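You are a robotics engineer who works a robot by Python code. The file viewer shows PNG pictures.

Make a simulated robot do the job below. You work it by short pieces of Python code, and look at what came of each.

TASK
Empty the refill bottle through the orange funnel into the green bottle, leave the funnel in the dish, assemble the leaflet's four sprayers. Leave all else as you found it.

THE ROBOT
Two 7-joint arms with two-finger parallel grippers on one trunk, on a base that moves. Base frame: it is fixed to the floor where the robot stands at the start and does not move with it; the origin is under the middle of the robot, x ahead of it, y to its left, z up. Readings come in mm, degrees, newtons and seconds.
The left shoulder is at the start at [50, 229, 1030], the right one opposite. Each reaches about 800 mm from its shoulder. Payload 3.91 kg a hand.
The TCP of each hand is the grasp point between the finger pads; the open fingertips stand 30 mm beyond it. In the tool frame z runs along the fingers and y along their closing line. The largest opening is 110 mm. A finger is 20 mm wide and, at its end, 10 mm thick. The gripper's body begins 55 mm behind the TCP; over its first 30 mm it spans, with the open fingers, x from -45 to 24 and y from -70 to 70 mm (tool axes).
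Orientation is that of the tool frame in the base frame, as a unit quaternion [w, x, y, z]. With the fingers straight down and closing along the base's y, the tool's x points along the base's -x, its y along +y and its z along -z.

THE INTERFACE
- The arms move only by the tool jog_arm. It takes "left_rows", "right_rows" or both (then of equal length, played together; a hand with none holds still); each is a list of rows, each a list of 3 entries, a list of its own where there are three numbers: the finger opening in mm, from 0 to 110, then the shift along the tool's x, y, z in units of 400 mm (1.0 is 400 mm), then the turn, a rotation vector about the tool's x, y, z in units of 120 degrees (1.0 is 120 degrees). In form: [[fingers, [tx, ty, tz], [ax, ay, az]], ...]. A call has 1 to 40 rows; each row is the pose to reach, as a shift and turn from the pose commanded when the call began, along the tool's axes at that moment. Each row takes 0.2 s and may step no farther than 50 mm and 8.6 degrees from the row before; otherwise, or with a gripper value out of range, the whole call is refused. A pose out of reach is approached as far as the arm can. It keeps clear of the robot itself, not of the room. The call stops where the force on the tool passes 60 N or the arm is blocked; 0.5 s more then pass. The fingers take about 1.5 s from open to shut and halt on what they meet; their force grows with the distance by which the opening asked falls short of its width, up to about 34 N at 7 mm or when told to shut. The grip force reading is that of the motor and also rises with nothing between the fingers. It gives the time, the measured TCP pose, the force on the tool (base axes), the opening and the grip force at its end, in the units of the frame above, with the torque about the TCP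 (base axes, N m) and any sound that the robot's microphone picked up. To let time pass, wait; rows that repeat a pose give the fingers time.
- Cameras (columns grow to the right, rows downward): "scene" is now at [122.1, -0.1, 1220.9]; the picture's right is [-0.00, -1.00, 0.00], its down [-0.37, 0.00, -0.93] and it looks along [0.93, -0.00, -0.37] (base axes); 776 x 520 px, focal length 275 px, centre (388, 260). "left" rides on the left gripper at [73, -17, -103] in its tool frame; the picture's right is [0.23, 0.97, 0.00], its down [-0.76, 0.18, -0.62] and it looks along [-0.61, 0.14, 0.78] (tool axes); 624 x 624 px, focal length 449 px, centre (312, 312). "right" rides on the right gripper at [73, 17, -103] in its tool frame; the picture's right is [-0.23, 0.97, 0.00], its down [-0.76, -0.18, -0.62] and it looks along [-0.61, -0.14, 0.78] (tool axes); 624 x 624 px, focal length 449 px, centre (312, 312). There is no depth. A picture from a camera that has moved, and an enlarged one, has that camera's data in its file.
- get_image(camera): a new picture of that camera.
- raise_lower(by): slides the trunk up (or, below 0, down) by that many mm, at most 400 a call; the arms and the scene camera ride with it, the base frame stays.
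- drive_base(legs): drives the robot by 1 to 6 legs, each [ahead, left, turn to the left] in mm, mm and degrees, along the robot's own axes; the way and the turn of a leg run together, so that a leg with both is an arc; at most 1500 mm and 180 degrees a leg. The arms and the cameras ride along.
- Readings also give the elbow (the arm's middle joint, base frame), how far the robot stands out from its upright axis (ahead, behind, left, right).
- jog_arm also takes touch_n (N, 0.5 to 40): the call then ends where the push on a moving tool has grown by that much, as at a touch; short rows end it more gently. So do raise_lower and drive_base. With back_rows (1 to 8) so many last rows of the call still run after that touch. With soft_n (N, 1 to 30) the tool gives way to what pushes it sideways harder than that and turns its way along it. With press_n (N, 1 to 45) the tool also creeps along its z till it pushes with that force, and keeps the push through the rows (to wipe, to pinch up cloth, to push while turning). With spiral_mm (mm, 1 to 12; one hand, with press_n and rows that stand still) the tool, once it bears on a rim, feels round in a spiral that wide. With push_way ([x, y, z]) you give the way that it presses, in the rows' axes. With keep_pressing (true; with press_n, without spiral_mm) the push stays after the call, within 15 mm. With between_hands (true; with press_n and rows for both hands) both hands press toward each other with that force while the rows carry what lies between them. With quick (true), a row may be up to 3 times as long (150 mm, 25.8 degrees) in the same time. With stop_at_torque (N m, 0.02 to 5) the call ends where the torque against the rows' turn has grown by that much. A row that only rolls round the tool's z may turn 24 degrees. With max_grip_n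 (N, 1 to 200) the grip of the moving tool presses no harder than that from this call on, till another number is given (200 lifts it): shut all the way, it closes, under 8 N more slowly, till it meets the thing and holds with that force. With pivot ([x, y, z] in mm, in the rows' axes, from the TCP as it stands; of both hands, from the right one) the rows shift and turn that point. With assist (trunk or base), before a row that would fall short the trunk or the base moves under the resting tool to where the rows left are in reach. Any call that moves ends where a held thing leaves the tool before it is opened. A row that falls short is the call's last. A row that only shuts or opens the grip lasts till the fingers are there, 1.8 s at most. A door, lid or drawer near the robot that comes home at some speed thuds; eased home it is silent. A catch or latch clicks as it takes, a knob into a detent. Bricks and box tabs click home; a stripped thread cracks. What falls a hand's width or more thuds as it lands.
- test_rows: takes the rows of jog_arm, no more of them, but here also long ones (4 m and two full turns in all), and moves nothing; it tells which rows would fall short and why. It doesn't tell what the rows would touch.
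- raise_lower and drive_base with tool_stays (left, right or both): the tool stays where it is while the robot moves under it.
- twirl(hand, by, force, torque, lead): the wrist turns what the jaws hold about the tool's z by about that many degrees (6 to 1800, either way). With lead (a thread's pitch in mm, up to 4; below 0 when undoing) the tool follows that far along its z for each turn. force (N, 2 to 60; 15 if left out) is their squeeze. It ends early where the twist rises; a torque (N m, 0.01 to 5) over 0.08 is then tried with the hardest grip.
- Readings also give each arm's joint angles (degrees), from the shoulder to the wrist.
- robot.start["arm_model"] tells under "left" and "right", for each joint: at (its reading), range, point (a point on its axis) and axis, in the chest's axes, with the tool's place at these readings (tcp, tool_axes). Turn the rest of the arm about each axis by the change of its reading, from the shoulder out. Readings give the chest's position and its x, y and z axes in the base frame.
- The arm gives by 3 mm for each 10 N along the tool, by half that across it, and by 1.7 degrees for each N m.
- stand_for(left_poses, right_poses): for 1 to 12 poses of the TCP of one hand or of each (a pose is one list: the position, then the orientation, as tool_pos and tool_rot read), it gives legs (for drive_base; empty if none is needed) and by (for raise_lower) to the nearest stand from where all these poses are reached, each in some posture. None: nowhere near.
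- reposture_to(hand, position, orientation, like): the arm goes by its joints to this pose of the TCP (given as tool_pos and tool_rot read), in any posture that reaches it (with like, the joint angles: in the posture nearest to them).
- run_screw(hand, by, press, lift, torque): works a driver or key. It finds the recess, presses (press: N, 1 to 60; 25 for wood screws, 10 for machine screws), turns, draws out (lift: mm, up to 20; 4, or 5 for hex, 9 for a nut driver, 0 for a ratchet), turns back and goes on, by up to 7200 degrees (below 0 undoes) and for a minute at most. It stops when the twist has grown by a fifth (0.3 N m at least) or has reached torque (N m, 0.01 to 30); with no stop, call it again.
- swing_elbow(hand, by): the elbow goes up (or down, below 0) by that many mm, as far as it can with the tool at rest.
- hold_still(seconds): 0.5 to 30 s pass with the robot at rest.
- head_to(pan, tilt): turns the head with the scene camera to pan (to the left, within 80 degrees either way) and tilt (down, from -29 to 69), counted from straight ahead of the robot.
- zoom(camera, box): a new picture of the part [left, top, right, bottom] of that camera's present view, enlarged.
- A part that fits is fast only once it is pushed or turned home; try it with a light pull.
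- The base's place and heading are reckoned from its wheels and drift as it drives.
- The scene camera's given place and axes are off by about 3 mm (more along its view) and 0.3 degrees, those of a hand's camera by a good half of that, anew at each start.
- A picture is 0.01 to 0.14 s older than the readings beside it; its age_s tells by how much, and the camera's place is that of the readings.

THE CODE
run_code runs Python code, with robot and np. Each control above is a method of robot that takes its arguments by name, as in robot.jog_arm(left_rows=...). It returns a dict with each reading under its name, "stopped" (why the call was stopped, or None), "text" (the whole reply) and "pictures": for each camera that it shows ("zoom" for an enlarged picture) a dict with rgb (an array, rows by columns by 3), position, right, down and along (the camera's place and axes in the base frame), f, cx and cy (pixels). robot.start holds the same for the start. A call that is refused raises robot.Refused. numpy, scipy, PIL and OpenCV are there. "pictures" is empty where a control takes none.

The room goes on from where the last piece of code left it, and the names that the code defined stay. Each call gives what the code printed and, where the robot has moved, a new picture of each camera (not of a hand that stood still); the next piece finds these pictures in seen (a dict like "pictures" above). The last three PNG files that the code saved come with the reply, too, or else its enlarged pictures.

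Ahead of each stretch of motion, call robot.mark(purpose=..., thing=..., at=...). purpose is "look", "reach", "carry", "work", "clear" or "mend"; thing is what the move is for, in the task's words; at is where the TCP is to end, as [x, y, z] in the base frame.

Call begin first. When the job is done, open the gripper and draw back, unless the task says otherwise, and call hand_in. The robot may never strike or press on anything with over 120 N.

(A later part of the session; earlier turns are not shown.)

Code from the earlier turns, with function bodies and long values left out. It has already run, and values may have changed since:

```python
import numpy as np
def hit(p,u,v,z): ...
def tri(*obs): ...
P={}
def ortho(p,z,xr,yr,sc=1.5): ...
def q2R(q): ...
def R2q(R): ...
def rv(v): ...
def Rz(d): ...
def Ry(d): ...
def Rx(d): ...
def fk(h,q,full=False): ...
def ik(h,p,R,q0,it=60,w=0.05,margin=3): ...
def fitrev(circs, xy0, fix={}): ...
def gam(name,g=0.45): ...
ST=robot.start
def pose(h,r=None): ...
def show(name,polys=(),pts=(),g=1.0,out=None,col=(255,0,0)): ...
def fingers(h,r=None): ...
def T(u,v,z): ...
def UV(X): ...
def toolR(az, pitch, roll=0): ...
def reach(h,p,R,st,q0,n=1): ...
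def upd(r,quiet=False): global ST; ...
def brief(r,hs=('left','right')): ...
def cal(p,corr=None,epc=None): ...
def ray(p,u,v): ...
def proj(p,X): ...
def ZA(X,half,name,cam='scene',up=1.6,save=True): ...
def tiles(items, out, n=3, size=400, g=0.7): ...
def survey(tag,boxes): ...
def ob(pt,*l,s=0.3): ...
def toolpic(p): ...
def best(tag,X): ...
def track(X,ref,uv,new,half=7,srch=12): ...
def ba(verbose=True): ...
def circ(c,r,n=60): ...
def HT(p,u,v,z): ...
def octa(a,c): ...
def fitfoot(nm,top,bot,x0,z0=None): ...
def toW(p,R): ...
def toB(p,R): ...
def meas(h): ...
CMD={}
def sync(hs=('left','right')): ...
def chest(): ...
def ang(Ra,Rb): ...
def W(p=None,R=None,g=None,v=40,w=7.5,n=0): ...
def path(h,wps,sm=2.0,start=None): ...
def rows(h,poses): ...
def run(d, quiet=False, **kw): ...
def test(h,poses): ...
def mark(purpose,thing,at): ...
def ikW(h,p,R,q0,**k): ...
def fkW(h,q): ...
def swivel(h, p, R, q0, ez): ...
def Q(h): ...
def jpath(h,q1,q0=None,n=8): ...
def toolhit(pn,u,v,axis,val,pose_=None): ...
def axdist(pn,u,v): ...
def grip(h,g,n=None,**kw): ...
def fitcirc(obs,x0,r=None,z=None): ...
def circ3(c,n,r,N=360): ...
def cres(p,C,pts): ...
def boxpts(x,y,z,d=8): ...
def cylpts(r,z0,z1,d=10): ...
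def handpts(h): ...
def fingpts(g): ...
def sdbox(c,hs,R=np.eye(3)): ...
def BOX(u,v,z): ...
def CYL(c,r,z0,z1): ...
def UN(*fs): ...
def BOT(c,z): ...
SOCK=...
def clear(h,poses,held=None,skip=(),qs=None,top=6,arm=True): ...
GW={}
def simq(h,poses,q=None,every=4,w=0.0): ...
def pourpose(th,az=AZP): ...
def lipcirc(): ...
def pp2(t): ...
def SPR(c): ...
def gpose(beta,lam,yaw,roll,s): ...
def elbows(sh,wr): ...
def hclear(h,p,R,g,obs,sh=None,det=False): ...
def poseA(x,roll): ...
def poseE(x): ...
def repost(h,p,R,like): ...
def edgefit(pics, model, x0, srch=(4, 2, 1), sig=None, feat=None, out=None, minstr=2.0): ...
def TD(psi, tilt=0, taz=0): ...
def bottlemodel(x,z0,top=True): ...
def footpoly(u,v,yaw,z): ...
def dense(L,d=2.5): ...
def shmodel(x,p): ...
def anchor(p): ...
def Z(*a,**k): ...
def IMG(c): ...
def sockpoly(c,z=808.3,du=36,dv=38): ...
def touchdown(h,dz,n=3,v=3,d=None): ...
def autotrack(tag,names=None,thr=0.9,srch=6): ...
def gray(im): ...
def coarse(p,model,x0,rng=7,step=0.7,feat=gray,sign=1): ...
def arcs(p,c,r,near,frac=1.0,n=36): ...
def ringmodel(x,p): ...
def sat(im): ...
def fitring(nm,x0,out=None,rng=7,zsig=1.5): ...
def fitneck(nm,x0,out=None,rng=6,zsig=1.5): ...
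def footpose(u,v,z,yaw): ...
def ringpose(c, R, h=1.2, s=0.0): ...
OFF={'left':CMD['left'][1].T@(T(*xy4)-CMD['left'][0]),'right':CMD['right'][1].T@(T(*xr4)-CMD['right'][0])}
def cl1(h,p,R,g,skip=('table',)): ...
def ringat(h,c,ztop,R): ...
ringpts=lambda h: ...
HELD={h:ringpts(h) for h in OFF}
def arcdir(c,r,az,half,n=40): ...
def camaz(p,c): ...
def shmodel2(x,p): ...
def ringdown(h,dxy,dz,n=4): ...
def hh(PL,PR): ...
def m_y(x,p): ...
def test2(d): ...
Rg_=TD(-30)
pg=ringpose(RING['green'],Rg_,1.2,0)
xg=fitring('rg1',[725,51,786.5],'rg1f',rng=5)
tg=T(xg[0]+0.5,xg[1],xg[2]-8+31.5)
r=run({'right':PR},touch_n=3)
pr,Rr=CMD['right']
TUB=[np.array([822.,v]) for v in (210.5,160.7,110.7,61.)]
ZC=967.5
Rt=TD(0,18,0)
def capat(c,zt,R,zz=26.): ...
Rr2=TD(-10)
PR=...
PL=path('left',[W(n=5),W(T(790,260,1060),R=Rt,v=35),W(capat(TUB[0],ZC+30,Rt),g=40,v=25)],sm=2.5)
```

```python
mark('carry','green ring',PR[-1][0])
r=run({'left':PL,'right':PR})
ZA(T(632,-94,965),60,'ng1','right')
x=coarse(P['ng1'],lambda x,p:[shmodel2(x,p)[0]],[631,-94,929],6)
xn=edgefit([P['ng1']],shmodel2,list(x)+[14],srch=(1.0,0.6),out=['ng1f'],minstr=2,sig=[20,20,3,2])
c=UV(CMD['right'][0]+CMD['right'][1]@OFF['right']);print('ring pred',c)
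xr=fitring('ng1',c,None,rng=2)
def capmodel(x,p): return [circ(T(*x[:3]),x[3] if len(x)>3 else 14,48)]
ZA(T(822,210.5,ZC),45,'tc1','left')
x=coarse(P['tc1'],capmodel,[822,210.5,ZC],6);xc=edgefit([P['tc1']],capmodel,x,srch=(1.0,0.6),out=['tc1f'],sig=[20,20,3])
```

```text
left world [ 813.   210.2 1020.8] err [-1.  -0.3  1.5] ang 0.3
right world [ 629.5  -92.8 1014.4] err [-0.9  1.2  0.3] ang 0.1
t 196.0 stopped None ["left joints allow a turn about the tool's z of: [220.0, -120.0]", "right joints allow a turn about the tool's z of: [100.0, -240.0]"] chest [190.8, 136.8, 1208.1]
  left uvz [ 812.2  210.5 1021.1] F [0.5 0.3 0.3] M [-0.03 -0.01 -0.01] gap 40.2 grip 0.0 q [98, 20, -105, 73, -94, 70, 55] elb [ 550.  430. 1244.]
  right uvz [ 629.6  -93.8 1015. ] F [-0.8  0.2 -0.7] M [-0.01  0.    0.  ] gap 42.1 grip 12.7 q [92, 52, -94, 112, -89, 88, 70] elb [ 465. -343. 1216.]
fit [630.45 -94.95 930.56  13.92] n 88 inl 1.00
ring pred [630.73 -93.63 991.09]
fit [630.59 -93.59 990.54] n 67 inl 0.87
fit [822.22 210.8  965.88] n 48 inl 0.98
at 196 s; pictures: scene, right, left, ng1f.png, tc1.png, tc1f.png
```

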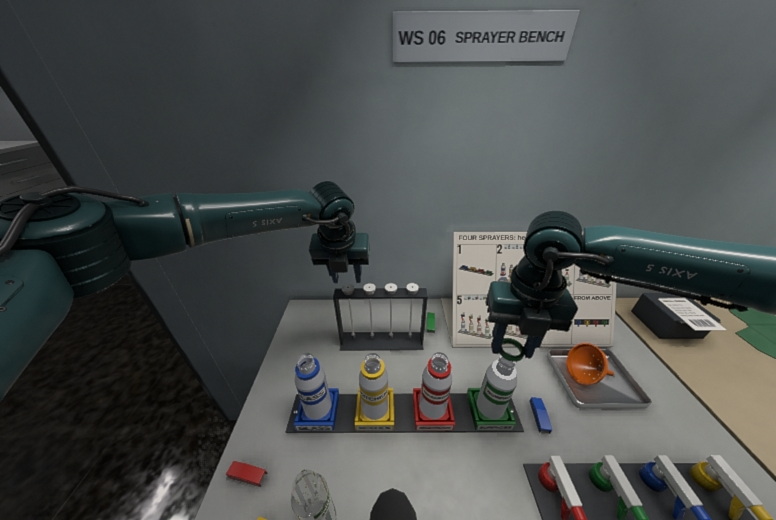

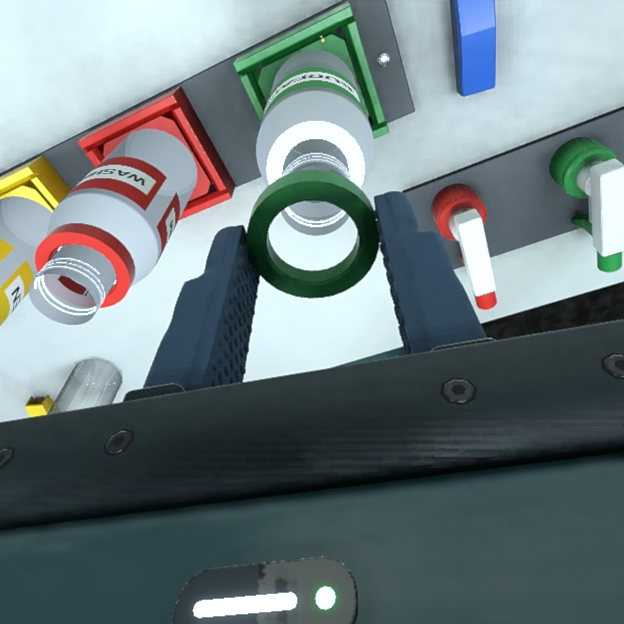

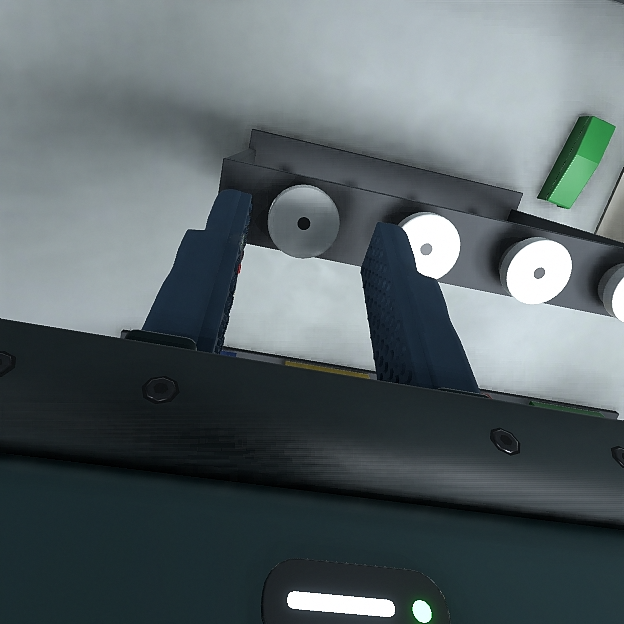

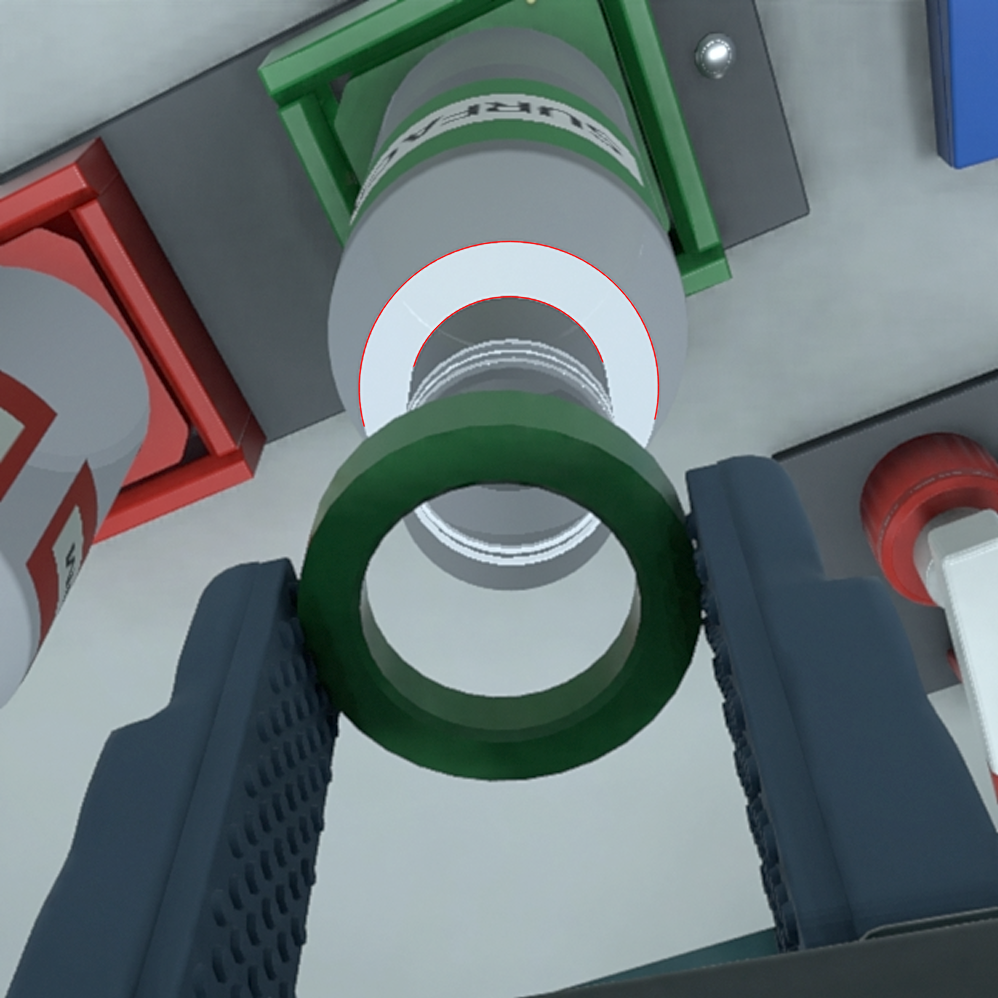

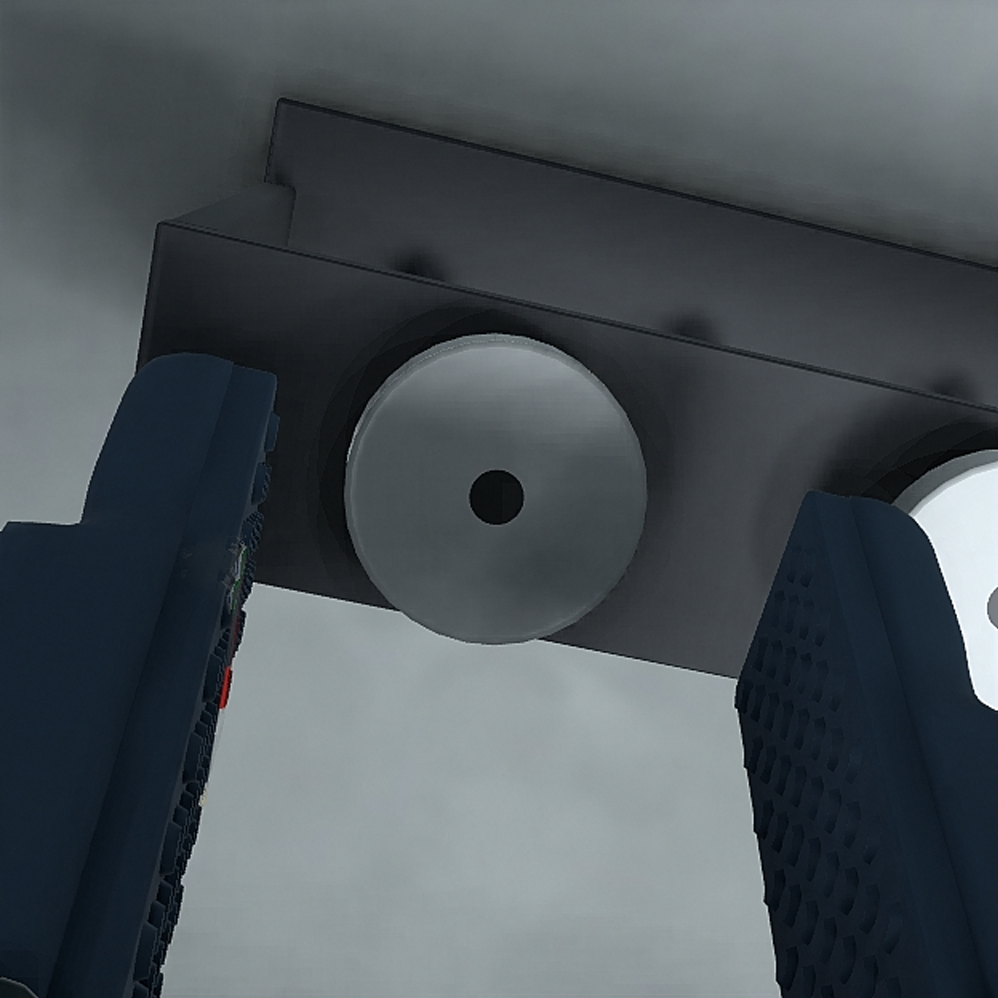

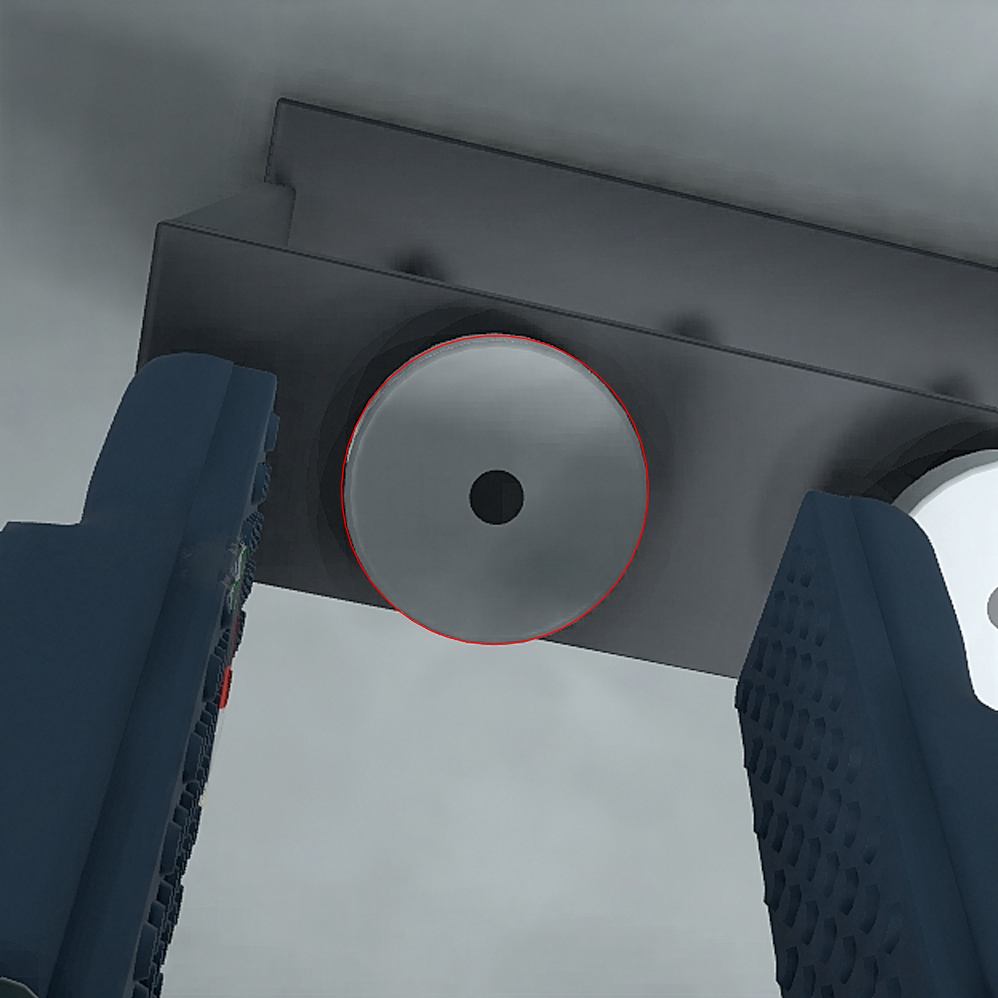

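```python
try: print(UV(tri([(P['cap0'],607,357),(P['tc1'],497,497)])))
except Exception as e: print(e)
PR=ringdown('right',(-0.2,-0.9),55.5)
pl,Rl=CMD['left'];tg=capat((822.1,210.7),966.5,Rt,25)
PL=path('left',[W(np.r_[tg[:2],pl[2]-12],v=4),W(tg,v=4,g=38)],sm=1)
print(len(PL),len(PR))
mark('carry','green ring',PR[-1][0])
r=run({'left':PL,'right':PR},touch_n=4)
print('ring top',UV(CMD['right'][0]+CMD['right'][1]@OFF['right']))
ZA(T(632,-94,940),50,'ng2','right');ZA(T(822,210.5,ZC),45,'tc2','left');ZA(T(822,210.5,ZC),35,'tc2s','scene')
```

```text
not enough values to unpack (expected 3, got 2)
10 13
left world [812.8 210.8 987.1] err [-1.6  0.1 -0.2] ang 0.3
right world [629.  -93.6 962. ] err [-0.9  1.   3.2] ang 0.1
t 199.2 stopped stopped in row 13 (right hand): the force on the tool changed by as much as was asked; the commanded pose now lies on the row's line, as far along as the tool got ["left joints allow a turn about the tool's z of: [220.0, -120.0]", "right joints allow a turn about the tool's z of: [100.0, -240.0]", "stopped in row 13 (right hand): the force on the tool changed by as much as was asked; the commanded pose now lies on the row's line, as far along as the tool got"] chest [190.7, 136.7, 1208.1]
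  left uvz [811.4 211.3 987.4] F [0.1 0.4 0.3] M [ 0.04 -0.03  0.03] gap 38.0 grip 0.1 q [95, 19, -106, 72, -96, 67, 56] elb [ 555.  429. 1228.]
  right uvz [627.5 -94.5 961.7] F [-0.6  0.4 -0.3] M [ 0.01 -0.01  0.01] gap 42.1 grip 12.4 q [87, 51, -96, 111, -95, 82, 70] elb [ 464. -343. 1194.]
ring top [629.64 -93.56 938.82]
at 199 s; pictures: scene, right, left, ng2.png, tc2.png, tc2s.png
```

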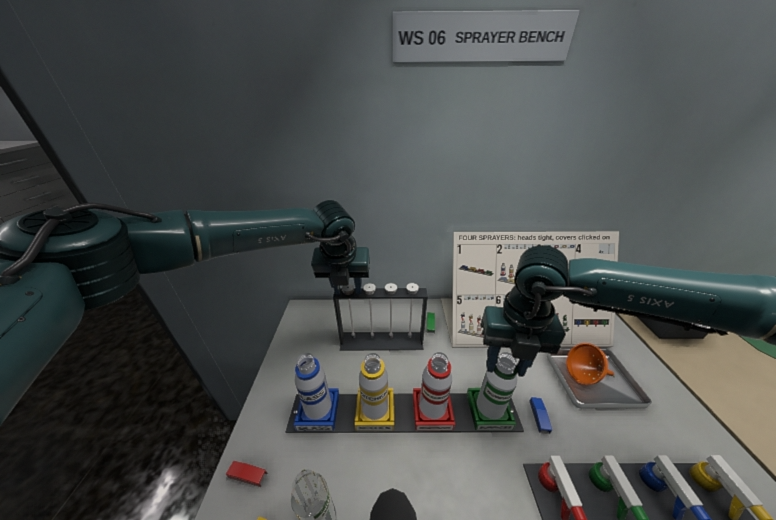

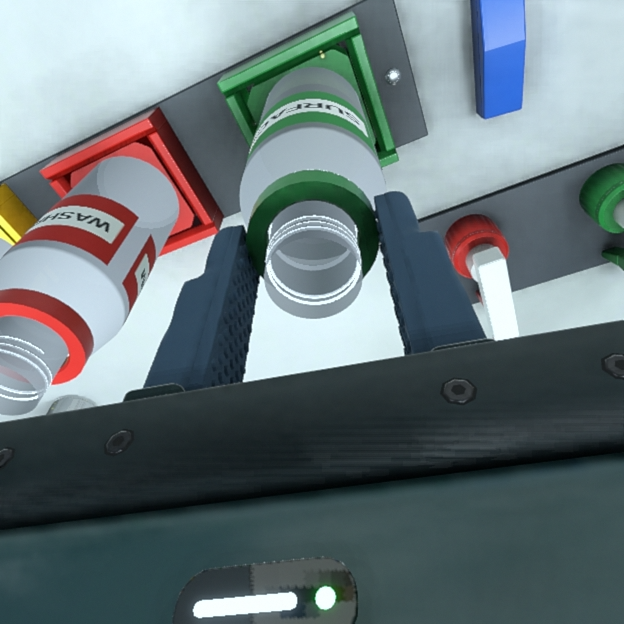

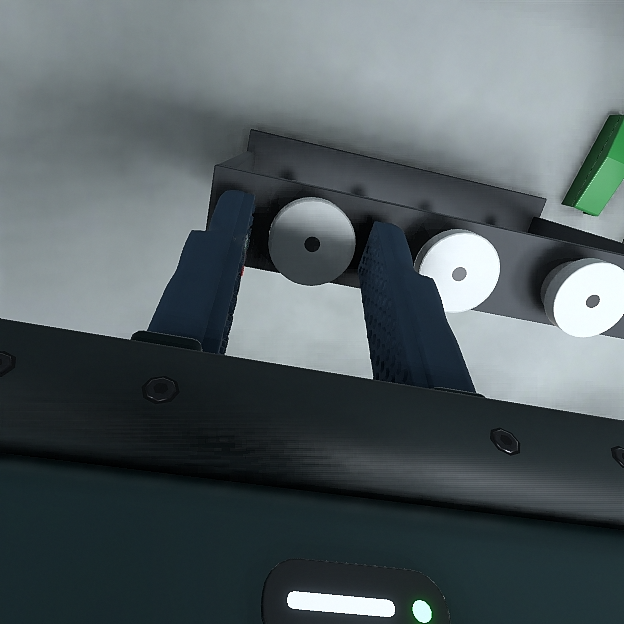

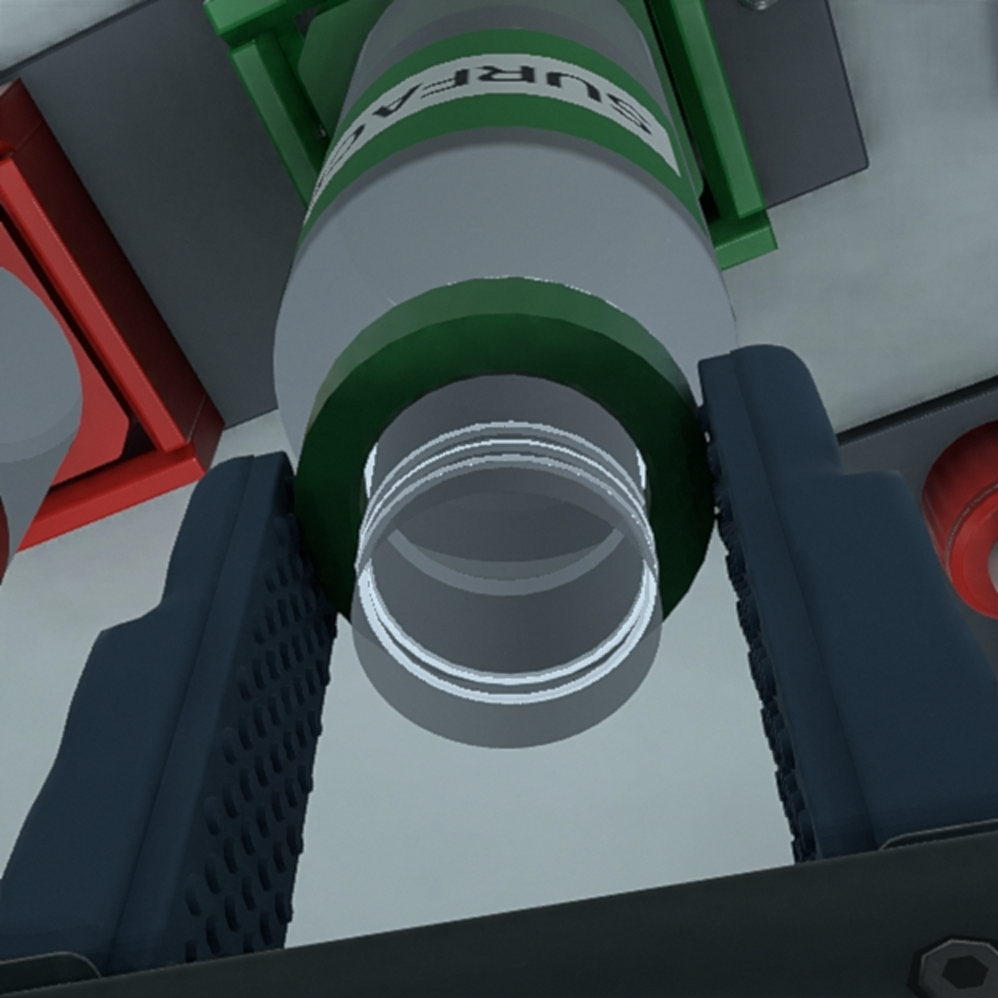

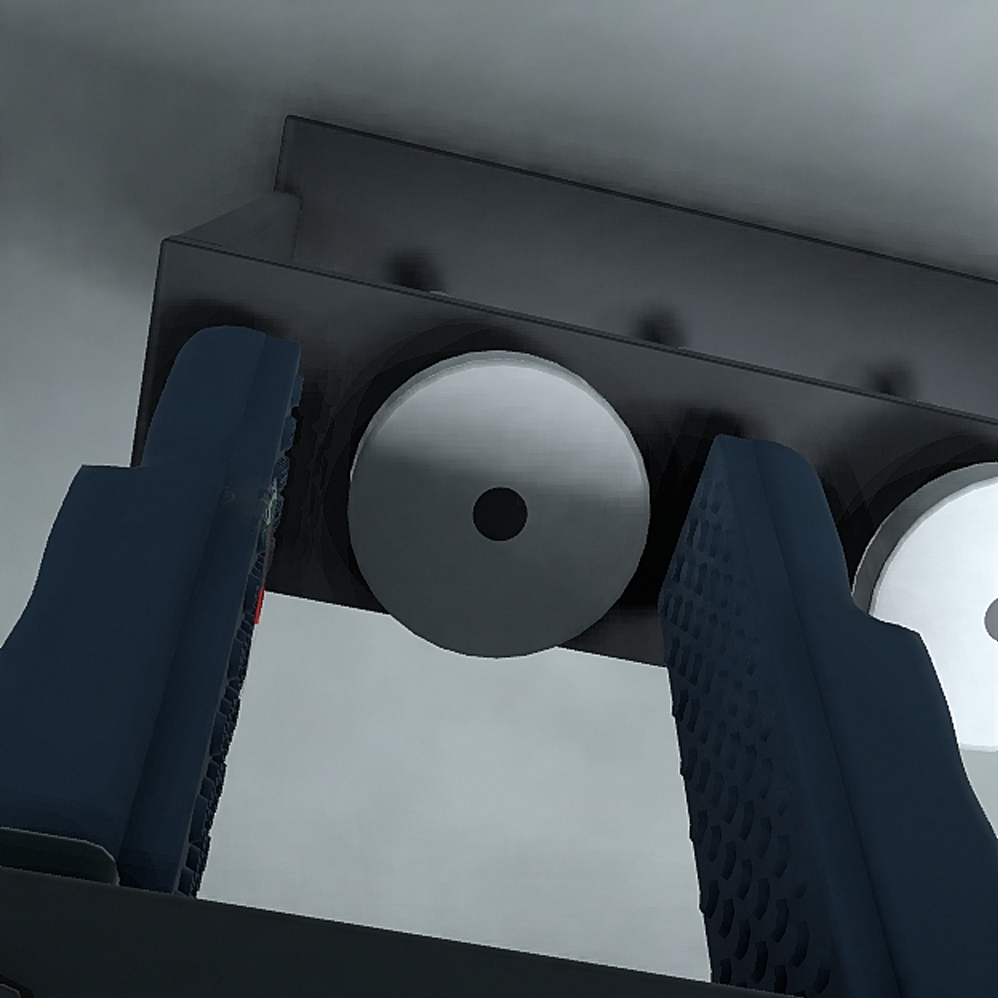

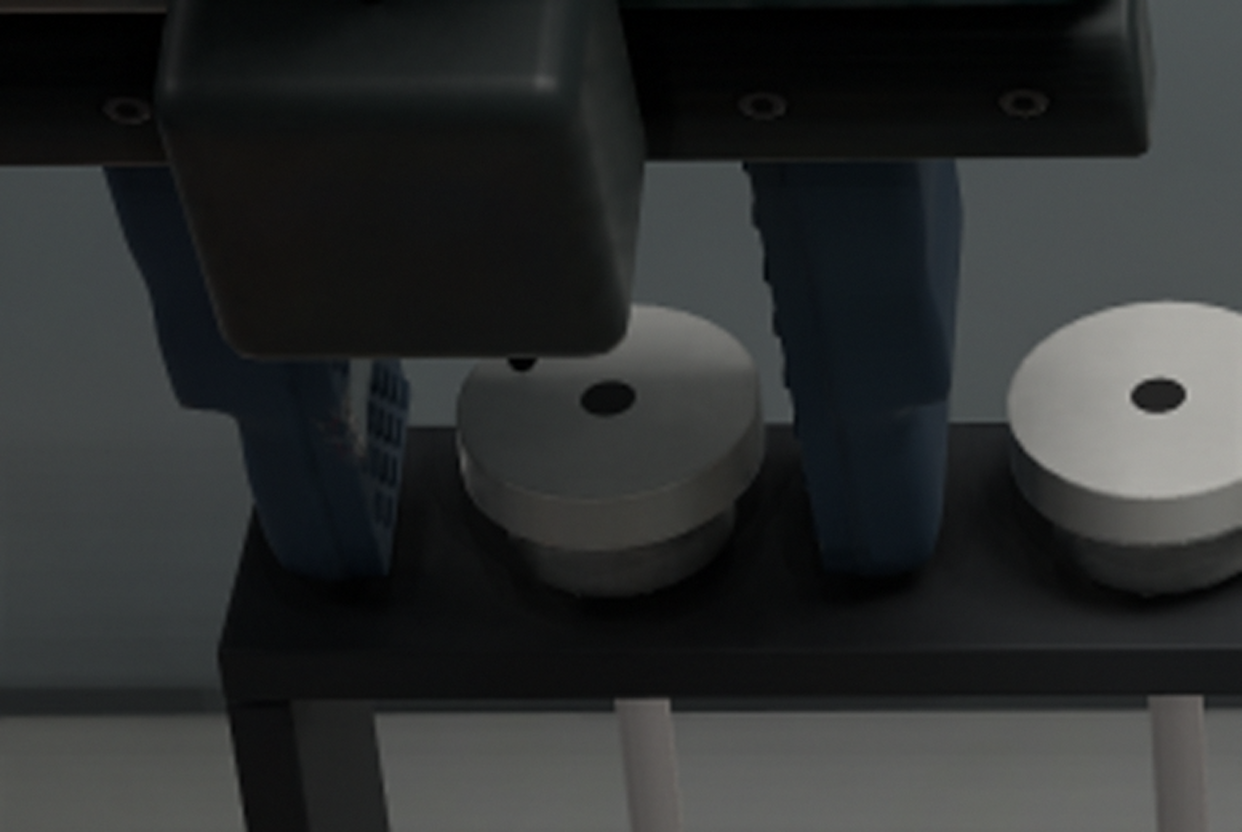

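```python
mark('reach','dip tube',CMD['left'][0])
r=run({'left':[(CMD['left'][0],CMD['left'][1],0)],'right':[(CMD['right'][0],CMD['right'][1],56)]},max_grip_n=14)
ZA(T(822,210.5,ZC),40,'tc3','left')
xc3=edgefit([P['tc3']],lambda x,p:[circ(T(x[0],x[1],966.5),2.5,24)],[821,210.6],srch=(1.5,0.6),out=['tc3f'])
OFF['left']=CMD['left'][1].T@(T(xc3[0],xc3[1],966.5)-CMD['left'][0]);print(OFF['left'])
tubepts=lambda h: np.vstack([cylpts(14,-6,0,6),cylpts(10.5,-16,-6,6),cylpts(3,-160,-16,6),cylpts(5,-172,-160,6)])@CMD[h][1]+OFF[h]
HELD['left']=tubepts('left');GW['left']=27;GW['right']=0
pl,Rl=CMD['left'];pr,Rr=CMD['right']
if 24<ST['left_finger_gap']<30:
    PL=path('left',[W(pl+[0,0,15],v=8),W(pl+[0,0,122],v=22)],sm=2)
    PR=path('right',[W(pr+[0,0,58],v=25),W(T(720,-45,1055),R=TD(0,12,0),g=42,v=25)],sm=2)
    clear('right',PR,skip=('table',));hh(PL,PR)
    mark('carry','dip tube',PL[-1][0])
    r=run({'left':PL,'right':PR})
    ZA(T(822,210.5,945),40,'tl1s','scene');ZA(T(822,210.5,951),60,'tl1','left')
```

```text
left world [812.9 210.8 987.3] err [0.1 0.  0.2] ang 0.0
right world [629.  -93.6 962. ] err [0. 0. 0.] ang 0.0
t 200.4 stopped None ["left joints allow a turn about the tool's z of: [220.0, -120.0]", "right joints allow a turn about the tool's z of: [100.0, -240.0]"] chest [190.8, 136.7, 1208.1]
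  left uvz [811.5 211.3 987.6] F [ 0.5 -0.2  0.1] M [-0.   -0.01  0.01] gap 25.2 grip 12.5 q [95, 19, -106, 72, -96, 67, 56] elb [ 555.  429. 1228.]
  right uvz [627.5 -94.5 961.7] F [ 0.3  0.4 -0.1] M [-0.01  0.   -0.04] gap 55.9 grip 0.1 q [87, 51, -96, 111, -95, 82, 70] elb [ 464. -343. 1194.]
fit [820.47 210.41] n 24 inl 1.00
[ 0.95  0.24 22.  ]
clear: [(10, 'fing-green', 0), (56, 'fing-red', 0), (63, 'hand-green', 0), (77, 'hand-red', 0), (111, 'fing-tubes', 8), (112, 'fing-rack', 8)] q end [ 95.  39. -91.  98. -96.  85.  59.]
hand-hand [219, 217, 215, 206, 191, 177, 162, 152, 148]
left world [ 811.4  209.4 1109.2] err [-1.4 -1.4  0.1] ang 0.0
right world [ 720.8  -46.3 1056.9] err [ 0.8 -1.3  1.9] ang 0.2
t 202.7 stopped None ["left joints allow a turn about the tool's z of: [220.0, -120.0]", "right joints allow a turn about the tool's z of: [110.0, -230.0]"] chest [190.7, 136.8, 1208.2]
  left uvz [ 810.5  209.8 1109.4] F [-0.1  0.4  0.4] M [ 0.02  0.01 -0.03] gap 25.2 grip 12.6 q [105, 20, -100, 71, -89, 79, 51] elb [ 544.  430. 1281.]
  right uvz [ 719.1  -46.5 1057.4] F [-0.   0.7 -0.3] M [-0.04  0.01  0.01] gap 41.8 grip 0.1 q [96, 39, -92, 98, -96, 85, 59] elb [ 508. -293. 1232.]
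at 203 s; pictures: scene, right, left, tc3f.png, tl1s.png, tl1.png
```

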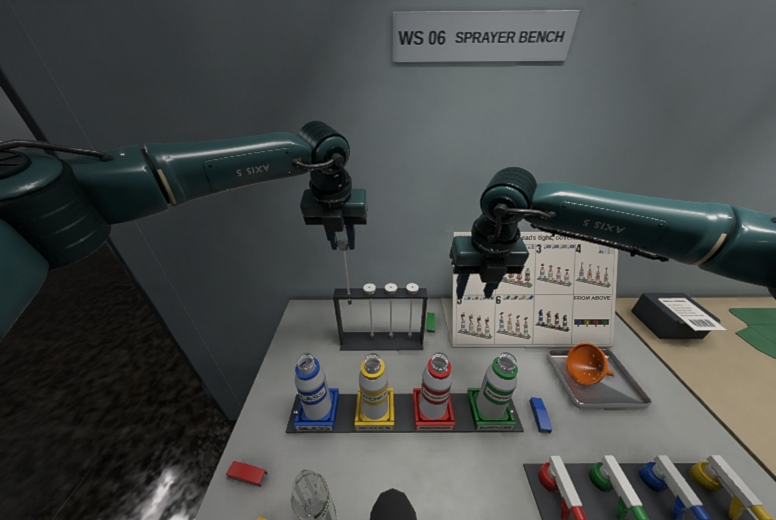

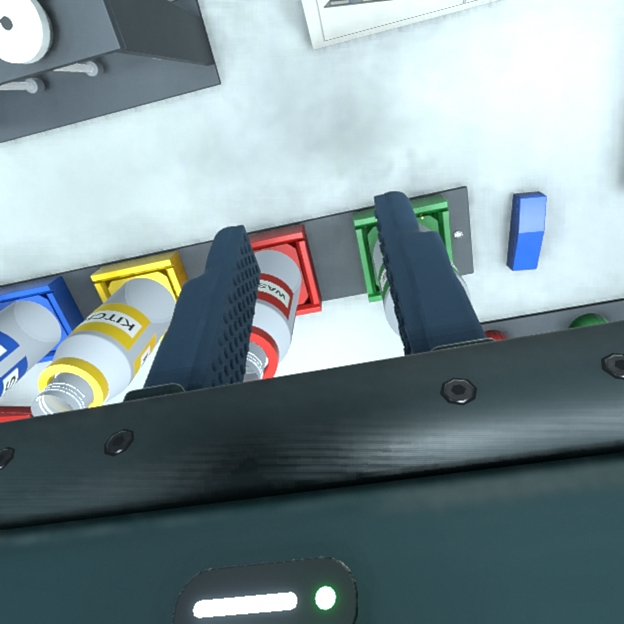

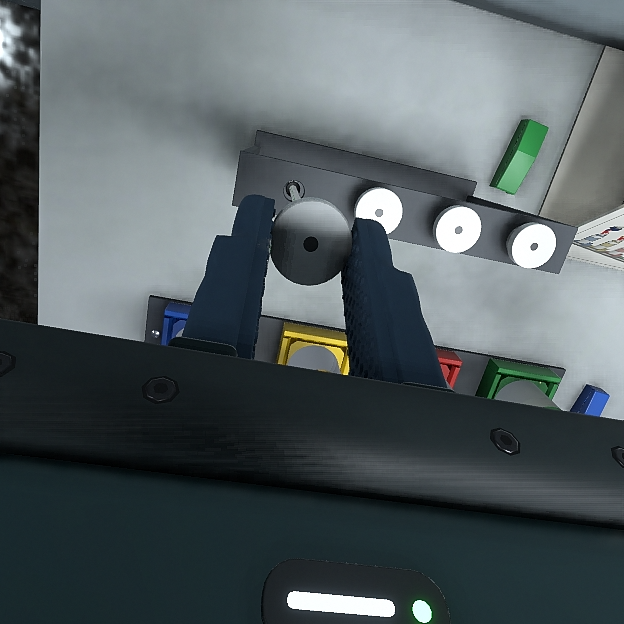

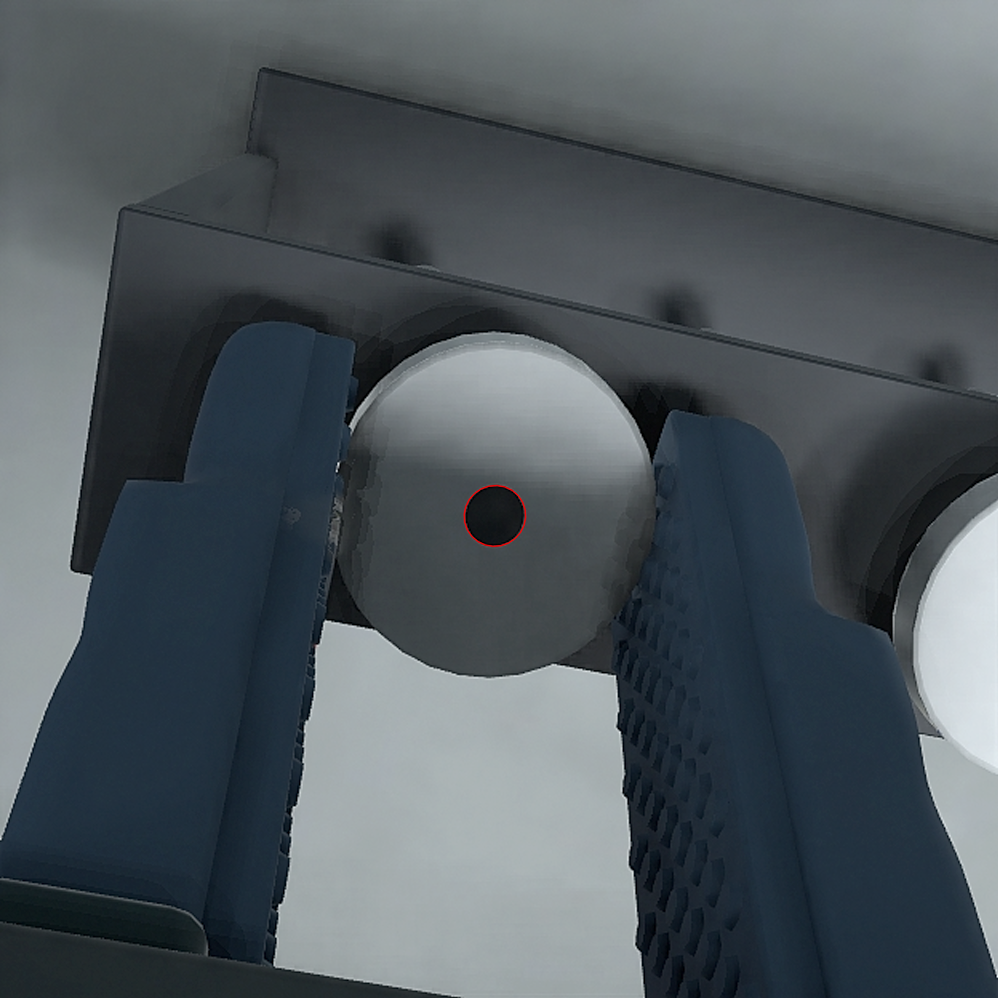

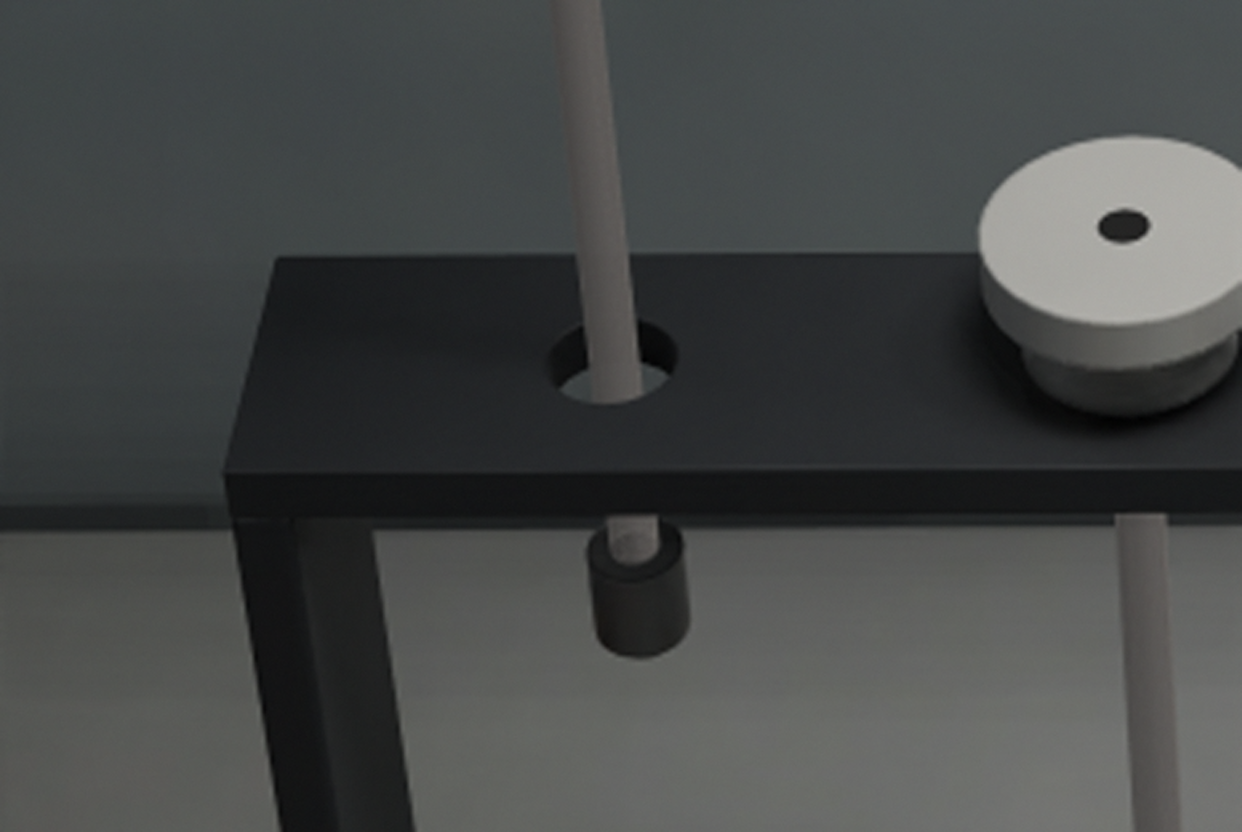

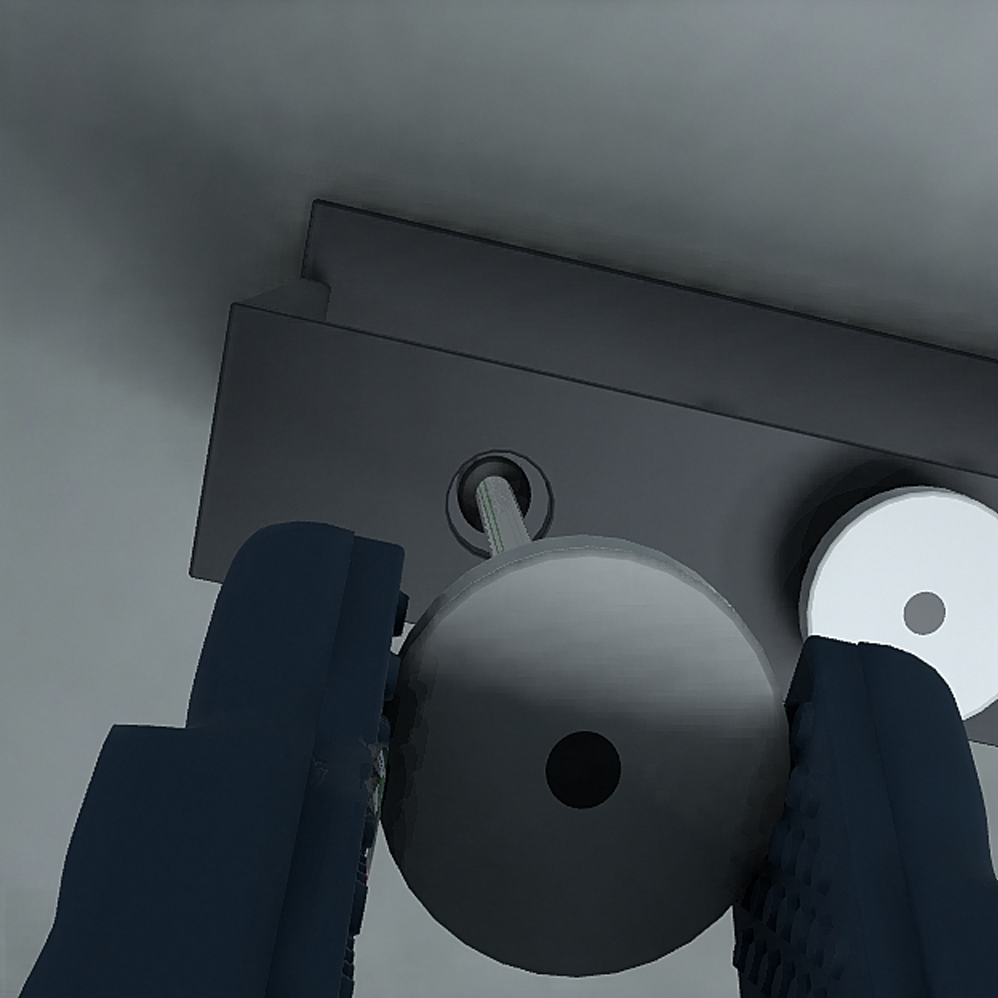

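```python
X,e=tri((P['tl1s'],635,549),(P['tl1'],493,490));print('strainer top',UV(X),e)
X,e=tri((P['tl1s'],612,361),(P['tl1'],500,505));print('hole',UV(X),e)
print('cap',UV(CMD['left'][0]+CMD['left'][1]@OFF['left']))
pl,Rl=CMD['left']
PL=path('left',[W(pl+[0,0,42],v=5)],sm=1)
mark('carry','dip tube',PL[-1][0])
r=run({'left':PL},touch_n=2)
ZA(T(822,210.5,960),40,'tl2s','scene');ZA(T(822,210.5,960),60,'tl2','left')
```

```text
strainer top [821.09 210.12 929.33] [0.08, 0.08]
hole [821.73 210.34 952.97] [0.0, 0.0]
cap [ 820.06  210.   1088.53]
left world [ 813.5  210.5 1151. ] err [ 1.1  0.1 -0.1] ang 0.0
t 205.1 stopped None ["left joints allow a turn about the tool's z of: [220.0, -120.0]"] chest [190.8, 136.7, 1208.2]
  left uvz [ 812.1  210.8 1150.3] F [ 0.9 -0.2  0.6] M [-0.02  0.04  0.04] gap 25.2 grip 13.4 q [108, 18, -98, 67, -86, 83, 49] elb [ 539.  422. 1302.]
at 205 s; pictures: scene, left, tl2s.png, tl2.png
```

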